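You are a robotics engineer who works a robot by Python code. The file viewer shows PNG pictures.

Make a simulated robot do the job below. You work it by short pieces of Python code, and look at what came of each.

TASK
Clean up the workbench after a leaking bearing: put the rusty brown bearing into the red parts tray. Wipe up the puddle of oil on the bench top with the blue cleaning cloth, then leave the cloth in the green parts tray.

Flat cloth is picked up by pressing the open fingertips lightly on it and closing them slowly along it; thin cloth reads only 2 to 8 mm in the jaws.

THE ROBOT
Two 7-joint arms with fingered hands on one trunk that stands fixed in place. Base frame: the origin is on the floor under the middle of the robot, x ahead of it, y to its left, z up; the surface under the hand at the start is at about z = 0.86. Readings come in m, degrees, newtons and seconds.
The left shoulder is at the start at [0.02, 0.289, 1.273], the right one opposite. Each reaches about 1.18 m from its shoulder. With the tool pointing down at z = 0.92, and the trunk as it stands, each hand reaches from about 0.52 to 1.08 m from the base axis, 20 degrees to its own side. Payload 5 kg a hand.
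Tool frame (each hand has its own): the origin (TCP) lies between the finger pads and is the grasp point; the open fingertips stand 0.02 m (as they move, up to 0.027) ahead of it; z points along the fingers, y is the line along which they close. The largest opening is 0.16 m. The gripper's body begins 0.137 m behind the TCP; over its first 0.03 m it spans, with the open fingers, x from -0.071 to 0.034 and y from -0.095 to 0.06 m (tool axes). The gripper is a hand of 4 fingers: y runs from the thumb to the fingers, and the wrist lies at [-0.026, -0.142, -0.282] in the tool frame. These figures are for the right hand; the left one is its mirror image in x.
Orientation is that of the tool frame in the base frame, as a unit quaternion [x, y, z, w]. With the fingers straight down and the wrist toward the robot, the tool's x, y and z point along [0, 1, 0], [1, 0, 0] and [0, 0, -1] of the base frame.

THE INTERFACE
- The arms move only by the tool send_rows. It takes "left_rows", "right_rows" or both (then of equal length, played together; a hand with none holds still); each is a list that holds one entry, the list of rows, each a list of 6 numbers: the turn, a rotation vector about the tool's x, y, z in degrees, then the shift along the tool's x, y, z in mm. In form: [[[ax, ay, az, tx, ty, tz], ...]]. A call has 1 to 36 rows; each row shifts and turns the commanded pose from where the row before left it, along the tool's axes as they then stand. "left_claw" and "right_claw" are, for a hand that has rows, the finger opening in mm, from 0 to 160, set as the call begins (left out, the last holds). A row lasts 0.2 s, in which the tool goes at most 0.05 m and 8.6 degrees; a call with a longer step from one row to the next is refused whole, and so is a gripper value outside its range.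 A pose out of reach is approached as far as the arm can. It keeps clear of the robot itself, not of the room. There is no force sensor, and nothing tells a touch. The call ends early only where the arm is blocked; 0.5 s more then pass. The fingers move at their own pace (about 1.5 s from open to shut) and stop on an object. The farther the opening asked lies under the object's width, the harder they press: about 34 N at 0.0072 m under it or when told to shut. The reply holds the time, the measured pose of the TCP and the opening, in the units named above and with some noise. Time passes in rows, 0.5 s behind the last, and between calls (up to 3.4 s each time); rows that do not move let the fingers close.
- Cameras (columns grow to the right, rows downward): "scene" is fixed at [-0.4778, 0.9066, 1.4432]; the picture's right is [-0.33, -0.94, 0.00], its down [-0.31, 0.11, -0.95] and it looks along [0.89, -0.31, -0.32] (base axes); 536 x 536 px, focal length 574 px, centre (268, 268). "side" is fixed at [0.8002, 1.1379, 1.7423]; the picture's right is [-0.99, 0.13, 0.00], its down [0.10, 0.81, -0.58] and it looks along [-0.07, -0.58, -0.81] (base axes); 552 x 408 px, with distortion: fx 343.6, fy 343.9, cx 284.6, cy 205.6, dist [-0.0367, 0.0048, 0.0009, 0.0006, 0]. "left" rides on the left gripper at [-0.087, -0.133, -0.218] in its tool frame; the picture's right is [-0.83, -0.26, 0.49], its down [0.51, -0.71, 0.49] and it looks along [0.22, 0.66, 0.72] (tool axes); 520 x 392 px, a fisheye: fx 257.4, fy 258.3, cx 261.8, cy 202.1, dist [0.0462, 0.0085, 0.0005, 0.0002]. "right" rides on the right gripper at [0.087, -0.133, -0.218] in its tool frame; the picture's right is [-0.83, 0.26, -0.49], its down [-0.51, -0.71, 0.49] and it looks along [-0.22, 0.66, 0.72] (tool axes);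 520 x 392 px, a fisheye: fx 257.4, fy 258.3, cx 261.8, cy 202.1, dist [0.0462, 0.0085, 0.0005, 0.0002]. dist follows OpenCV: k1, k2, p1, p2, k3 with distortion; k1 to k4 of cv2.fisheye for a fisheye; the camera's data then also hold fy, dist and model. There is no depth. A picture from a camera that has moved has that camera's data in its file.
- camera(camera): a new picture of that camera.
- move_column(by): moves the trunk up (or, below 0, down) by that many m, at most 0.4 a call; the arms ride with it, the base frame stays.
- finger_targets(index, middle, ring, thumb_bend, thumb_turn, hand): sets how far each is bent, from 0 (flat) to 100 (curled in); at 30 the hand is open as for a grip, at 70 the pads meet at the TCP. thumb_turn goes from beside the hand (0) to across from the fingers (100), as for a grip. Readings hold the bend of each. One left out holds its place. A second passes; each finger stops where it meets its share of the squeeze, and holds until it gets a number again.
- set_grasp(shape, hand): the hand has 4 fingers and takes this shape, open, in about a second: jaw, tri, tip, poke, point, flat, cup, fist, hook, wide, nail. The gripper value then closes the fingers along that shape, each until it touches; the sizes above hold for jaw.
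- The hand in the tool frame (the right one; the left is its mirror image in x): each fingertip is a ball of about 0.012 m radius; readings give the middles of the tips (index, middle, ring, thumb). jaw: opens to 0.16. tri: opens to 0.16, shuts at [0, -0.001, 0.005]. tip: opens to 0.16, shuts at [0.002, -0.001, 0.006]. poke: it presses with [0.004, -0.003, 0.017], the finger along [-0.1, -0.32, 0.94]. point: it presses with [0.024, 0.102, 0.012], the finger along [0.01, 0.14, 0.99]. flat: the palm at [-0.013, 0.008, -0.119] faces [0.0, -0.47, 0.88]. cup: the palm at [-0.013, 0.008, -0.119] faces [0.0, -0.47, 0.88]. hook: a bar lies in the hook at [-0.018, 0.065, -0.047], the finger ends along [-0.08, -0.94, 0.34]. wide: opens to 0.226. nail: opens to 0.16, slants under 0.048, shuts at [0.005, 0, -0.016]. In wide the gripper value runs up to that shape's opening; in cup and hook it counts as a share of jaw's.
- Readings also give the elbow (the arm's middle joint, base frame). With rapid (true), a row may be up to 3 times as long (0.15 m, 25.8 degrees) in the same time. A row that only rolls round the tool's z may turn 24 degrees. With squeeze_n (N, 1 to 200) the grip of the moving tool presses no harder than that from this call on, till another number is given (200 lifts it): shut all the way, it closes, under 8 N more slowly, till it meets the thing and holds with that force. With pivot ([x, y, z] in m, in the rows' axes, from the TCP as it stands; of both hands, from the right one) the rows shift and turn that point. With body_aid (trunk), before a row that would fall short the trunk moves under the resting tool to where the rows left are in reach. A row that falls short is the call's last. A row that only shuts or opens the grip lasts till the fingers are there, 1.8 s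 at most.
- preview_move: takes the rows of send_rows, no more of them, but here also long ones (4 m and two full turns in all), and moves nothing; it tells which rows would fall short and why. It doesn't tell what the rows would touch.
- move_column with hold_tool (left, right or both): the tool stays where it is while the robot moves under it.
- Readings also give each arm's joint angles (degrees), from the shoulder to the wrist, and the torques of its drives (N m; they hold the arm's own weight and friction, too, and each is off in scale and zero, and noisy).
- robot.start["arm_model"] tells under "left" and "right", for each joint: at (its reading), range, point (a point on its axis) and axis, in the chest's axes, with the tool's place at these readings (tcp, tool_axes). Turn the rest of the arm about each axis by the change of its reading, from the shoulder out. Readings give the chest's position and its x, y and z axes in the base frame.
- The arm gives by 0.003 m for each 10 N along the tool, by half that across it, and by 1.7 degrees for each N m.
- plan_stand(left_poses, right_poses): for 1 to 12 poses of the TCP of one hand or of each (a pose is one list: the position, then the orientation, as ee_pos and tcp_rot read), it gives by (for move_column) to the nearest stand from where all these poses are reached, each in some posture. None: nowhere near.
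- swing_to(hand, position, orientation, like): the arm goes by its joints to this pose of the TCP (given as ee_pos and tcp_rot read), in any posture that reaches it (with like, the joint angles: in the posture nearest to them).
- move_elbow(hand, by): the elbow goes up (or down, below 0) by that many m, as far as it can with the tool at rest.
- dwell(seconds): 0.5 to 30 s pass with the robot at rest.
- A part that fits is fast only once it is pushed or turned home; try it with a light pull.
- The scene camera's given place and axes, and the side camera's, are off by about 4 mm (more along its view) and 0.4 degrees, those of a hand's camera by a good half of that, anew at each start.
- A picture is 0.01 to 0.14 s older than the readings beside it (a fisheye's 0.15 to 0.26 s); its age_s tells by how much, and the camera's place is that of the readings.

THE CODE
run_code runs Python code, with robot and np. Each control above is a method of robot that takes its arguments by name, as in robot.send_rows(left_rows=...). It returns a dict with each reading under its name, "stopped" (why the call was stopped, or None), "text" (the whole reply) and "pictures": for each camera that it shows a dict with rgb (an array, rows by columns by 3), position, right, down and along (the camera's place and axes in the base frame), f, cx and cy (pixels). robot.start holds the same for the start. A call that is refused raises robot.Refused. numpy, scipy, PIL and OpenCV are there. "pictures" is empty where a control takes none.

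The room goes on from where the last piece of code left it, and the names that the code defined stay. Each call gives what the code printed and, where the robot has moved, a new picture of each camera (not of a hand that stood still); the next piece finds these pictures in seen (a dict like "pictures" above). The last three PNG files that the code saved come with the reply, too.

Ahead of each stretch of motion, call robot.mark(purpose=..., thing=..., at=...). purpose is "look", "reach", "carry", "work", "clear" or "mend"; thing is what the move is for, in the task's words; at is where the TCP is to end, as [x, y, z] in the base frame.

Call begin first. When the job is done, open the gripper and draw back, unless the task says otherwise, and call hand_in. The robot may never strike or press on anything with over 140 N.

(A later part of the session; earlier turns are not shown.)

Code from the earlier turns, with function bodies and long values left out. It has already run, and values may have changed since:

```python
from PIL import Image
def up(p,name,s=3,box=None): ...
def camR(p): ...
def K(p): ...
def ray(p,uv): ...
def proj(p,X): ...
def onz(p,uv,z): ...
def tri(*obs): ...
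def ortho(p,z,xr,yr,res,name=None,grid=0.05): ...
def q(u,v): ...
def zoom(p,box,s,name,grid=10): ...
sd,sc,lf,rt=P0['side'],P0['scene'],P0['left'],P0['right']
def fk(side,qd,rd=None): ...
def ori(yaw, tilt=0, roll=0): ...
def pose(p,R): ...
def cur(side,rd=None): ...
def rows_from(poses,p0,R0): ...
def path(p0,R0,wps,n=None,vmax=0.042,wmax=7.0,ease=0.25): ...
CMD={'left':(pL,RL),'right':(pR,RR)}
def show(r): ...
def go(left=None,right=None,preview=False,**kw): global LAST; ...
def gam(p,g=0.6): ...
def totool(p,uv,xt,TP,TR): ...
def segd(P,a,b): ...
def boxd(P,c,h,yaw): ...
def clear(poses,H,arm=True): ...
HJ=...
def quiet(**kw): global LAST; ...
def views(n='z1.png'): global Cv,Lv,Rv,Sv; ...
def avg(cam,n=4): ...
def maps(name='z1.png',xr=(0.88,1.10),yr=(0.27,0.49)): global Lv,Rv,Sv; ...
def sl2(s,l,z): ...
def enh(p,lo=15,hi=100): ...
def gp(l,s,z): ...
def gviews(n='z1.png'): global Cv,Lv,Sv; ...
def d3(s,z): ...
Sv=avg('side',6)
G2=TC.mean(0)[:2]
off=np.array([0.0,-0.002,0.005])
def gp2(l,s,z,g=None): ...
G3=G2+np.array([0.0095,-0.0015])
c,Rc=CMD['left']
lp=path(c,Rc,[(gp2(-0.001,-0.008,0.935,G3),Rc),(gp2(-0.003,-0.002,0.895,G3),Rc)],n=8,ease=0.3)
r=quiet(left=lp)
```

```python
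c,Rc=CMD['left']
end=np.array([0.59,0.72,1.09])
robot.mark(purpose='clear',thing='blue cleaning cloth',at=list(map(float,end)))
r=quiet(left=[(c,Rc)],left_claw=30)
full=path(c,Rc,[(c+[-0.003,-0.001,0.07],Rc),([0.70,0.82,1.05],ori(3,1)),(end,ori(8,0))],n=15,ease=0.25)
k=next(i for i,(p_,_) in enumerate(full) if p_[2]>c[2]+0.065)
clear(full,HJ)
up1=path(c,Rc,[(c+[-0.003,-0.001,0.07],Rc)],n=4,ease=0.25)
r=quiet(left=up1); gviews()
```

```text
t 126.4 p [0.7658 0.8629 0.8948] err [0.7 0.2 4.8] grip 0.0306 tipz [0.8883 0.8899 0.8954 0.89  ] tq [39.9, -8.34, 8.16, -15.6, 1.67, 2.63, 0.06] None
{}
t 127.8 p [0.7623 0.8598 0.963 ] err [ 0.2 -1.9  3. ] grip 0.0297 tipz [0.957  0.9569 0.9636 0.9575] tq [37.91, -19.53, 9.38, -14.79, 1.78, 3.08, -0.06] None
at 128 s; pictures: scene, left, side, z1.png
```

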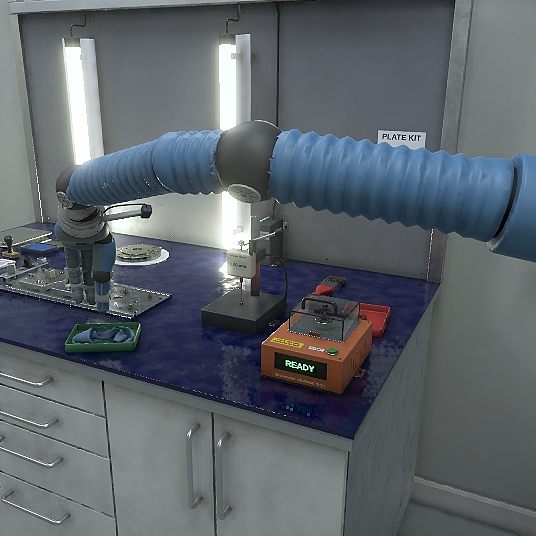

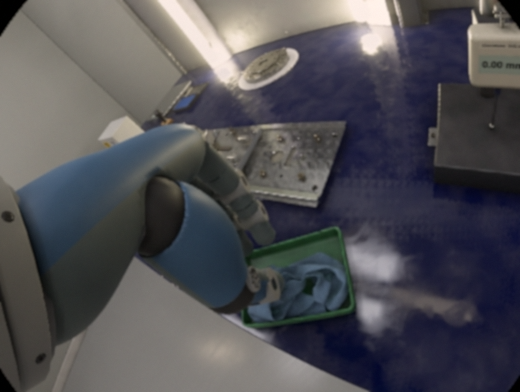

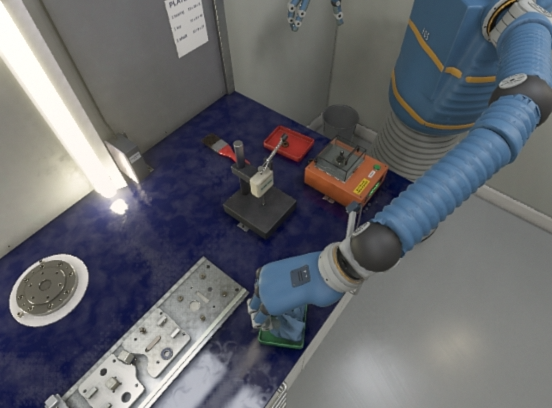

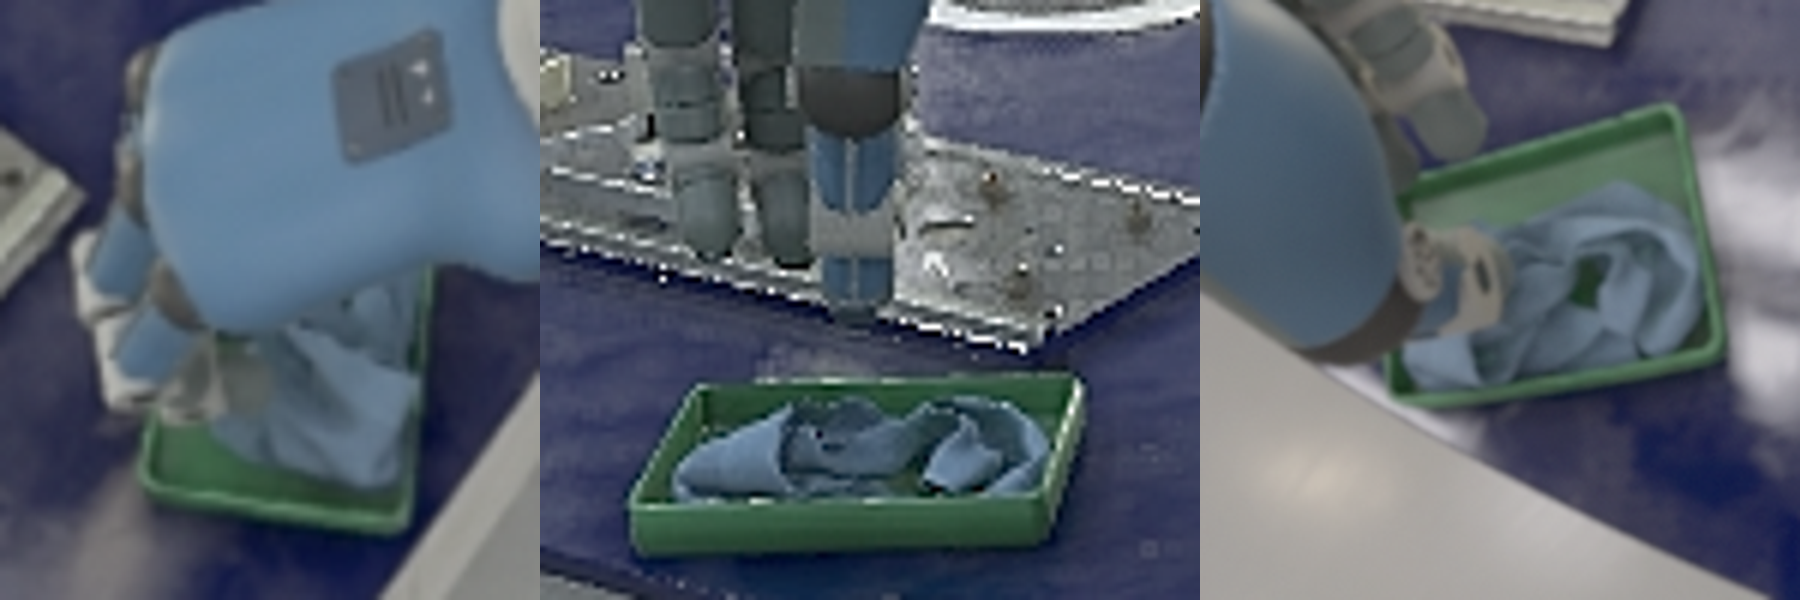

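```python
c,Rc=CMD['left']
lp=path(c,Rc,[([0.71,0.82,1.04],ori(3,1)),(end,ori(8,0))],vmax=0.038)
clear(lp,HJ)
r=go(left=lp,preview=True)
if 'short' not in r['text']:
    r=go(left=lp,left_claw=160)
    Sv=avg('side',10); Rv=avg('right',6)
    Image.fromarray(np.hstack([zoom(gam(p,0.8),(160,90,400,360),3,None,0) for p in (sd,Sv)])).save('z1.png')
    xr,yr=(0.84,1.16),(0.20,0.52)
    Image.fromarray(np.hstack([ortho(enh(p),0.859,xr,yr,0.0005,None,grid=0.04) for p in (sd,Sv)])).save('z2.png')
    zoom(gam(Rv,0.8),(20,0,240,150),6,'z3.png',0)
```

```text
{}
every row is in reach
left fingertips at the last pose, as now bent (base frame): [[0.618, 0.712, 1.088], [0.614, 0.74, 1.088], [0.611, 0.769, 1.094], [0.561, 0.714, 1.089]]
left [0.5898 0.7167 1.0937] cmd err mm [-0.2 -3.3  3.7] deg [ 0.18 -0.31  0.11] grip 0.15 
   q [158.3, 93.9, 39.1, 99.6, -100.8, -71.5, 15.5] 
   tq [22.92, -46.4, 20.1, 1.63, -1.23, 4.52, 0.04] elbow [0.0433, 0.7356, 1.2522]
right [ 0.4984 -0.1999  1.0688] cmd err mm [-1.6  0.1 -1.2] deg [-0.   -0.   -0.22] grip 0.1598 
   q [152.6, 40.0, 35.0, 142.2, 70.3, 49.0, -84.1] 
   tq [33.47, -8.95, 18.47, -11.31, -2.22, 0.11, 0.07] elbow [0.2111, -0.5629, 1.5758]
stopped None clock 130.4 chest [0.0069, 0.0041, 1.2714]
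at 131 s; pictures: scene, left, side, z1.png, z2.png, z3.png
```

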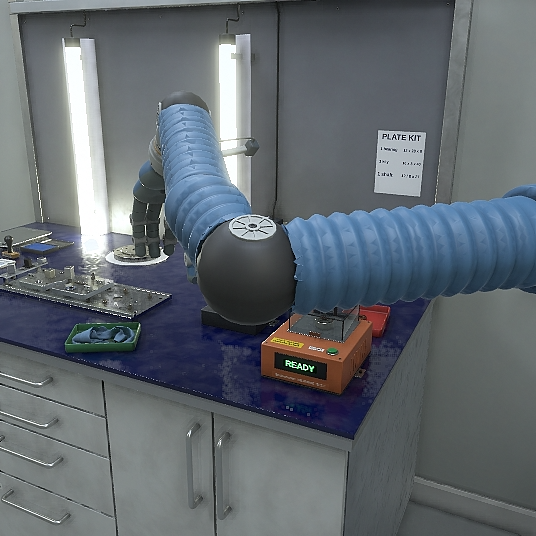

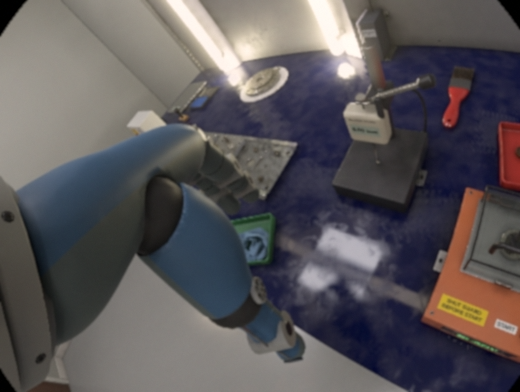

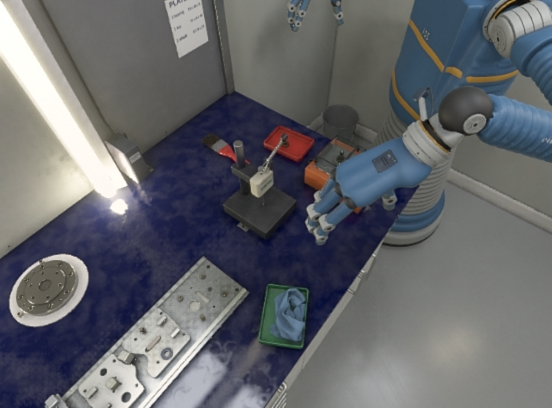

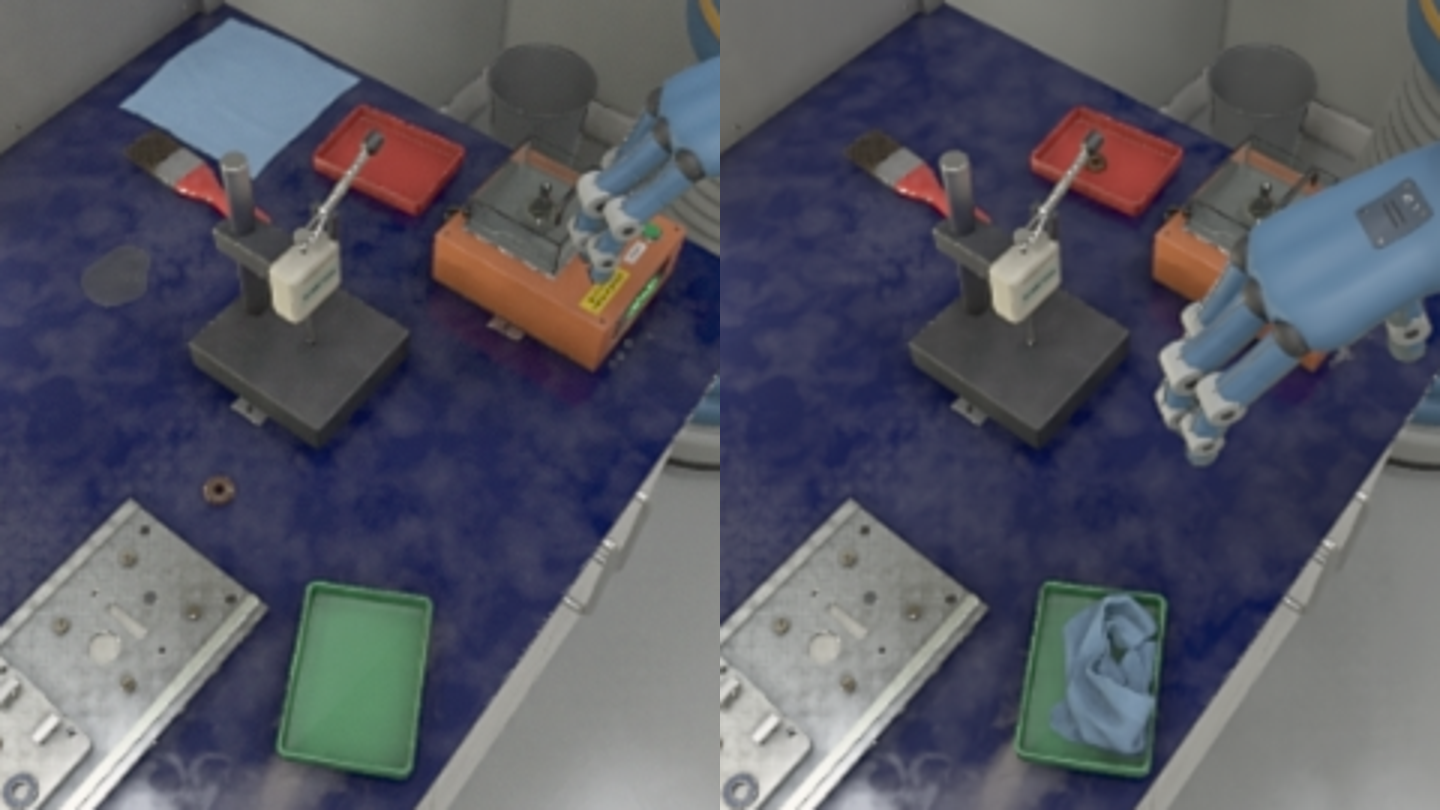

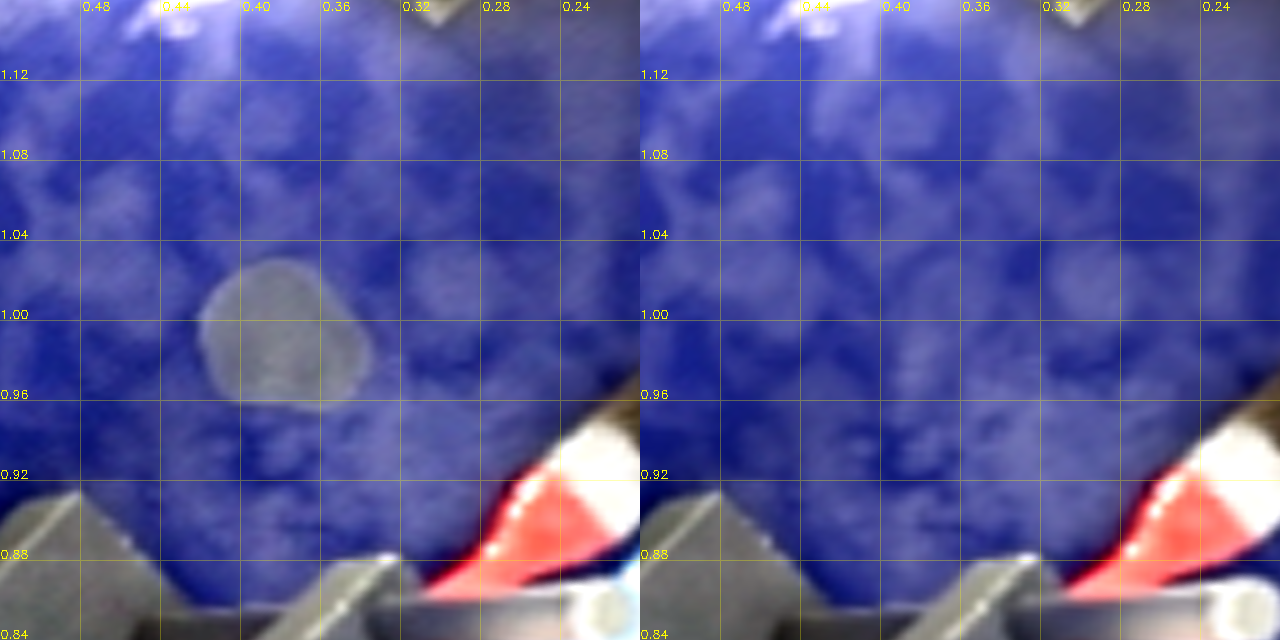

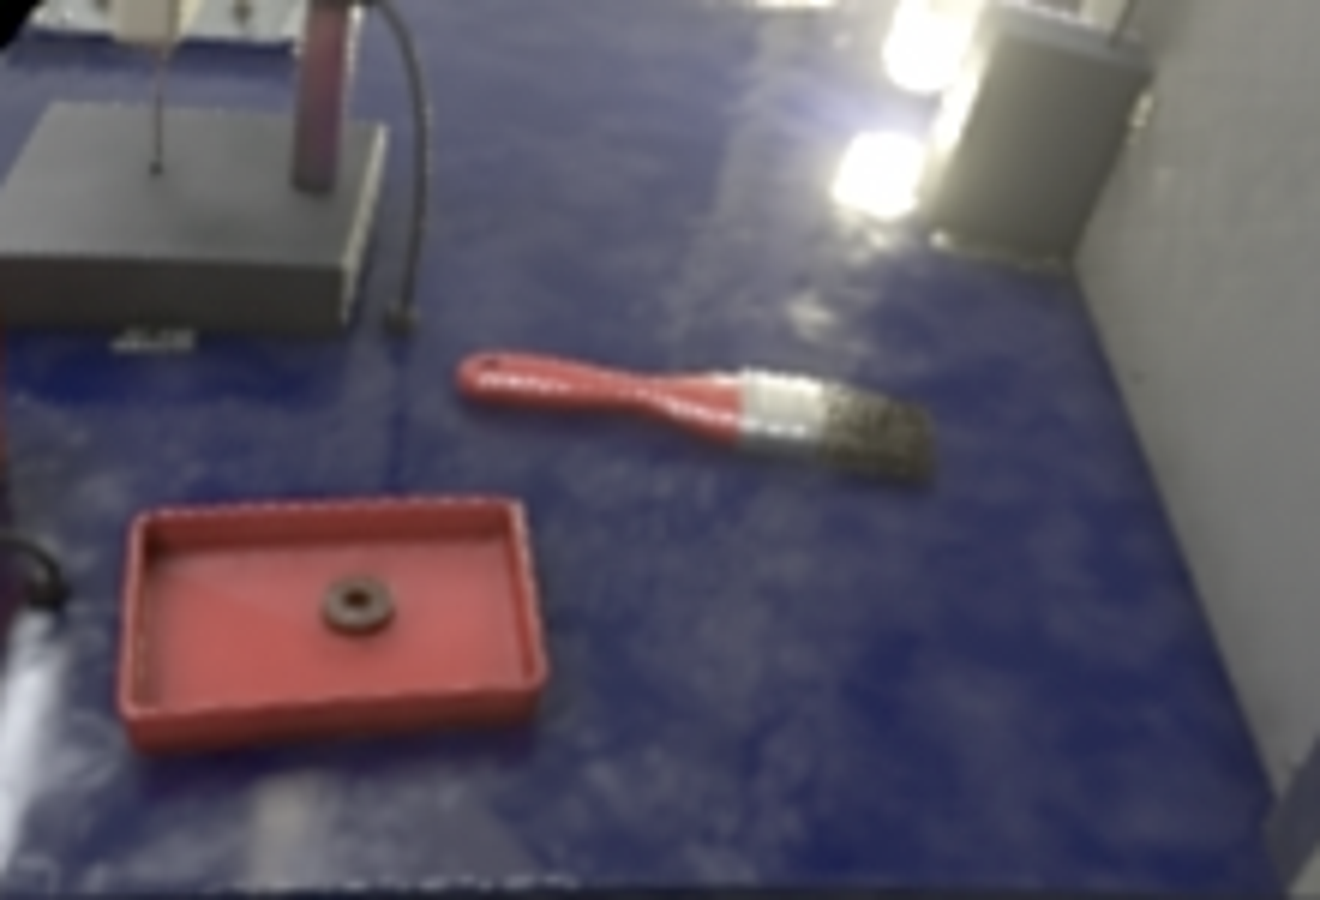

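Request:
hand_in()

```text
Handed in.
```

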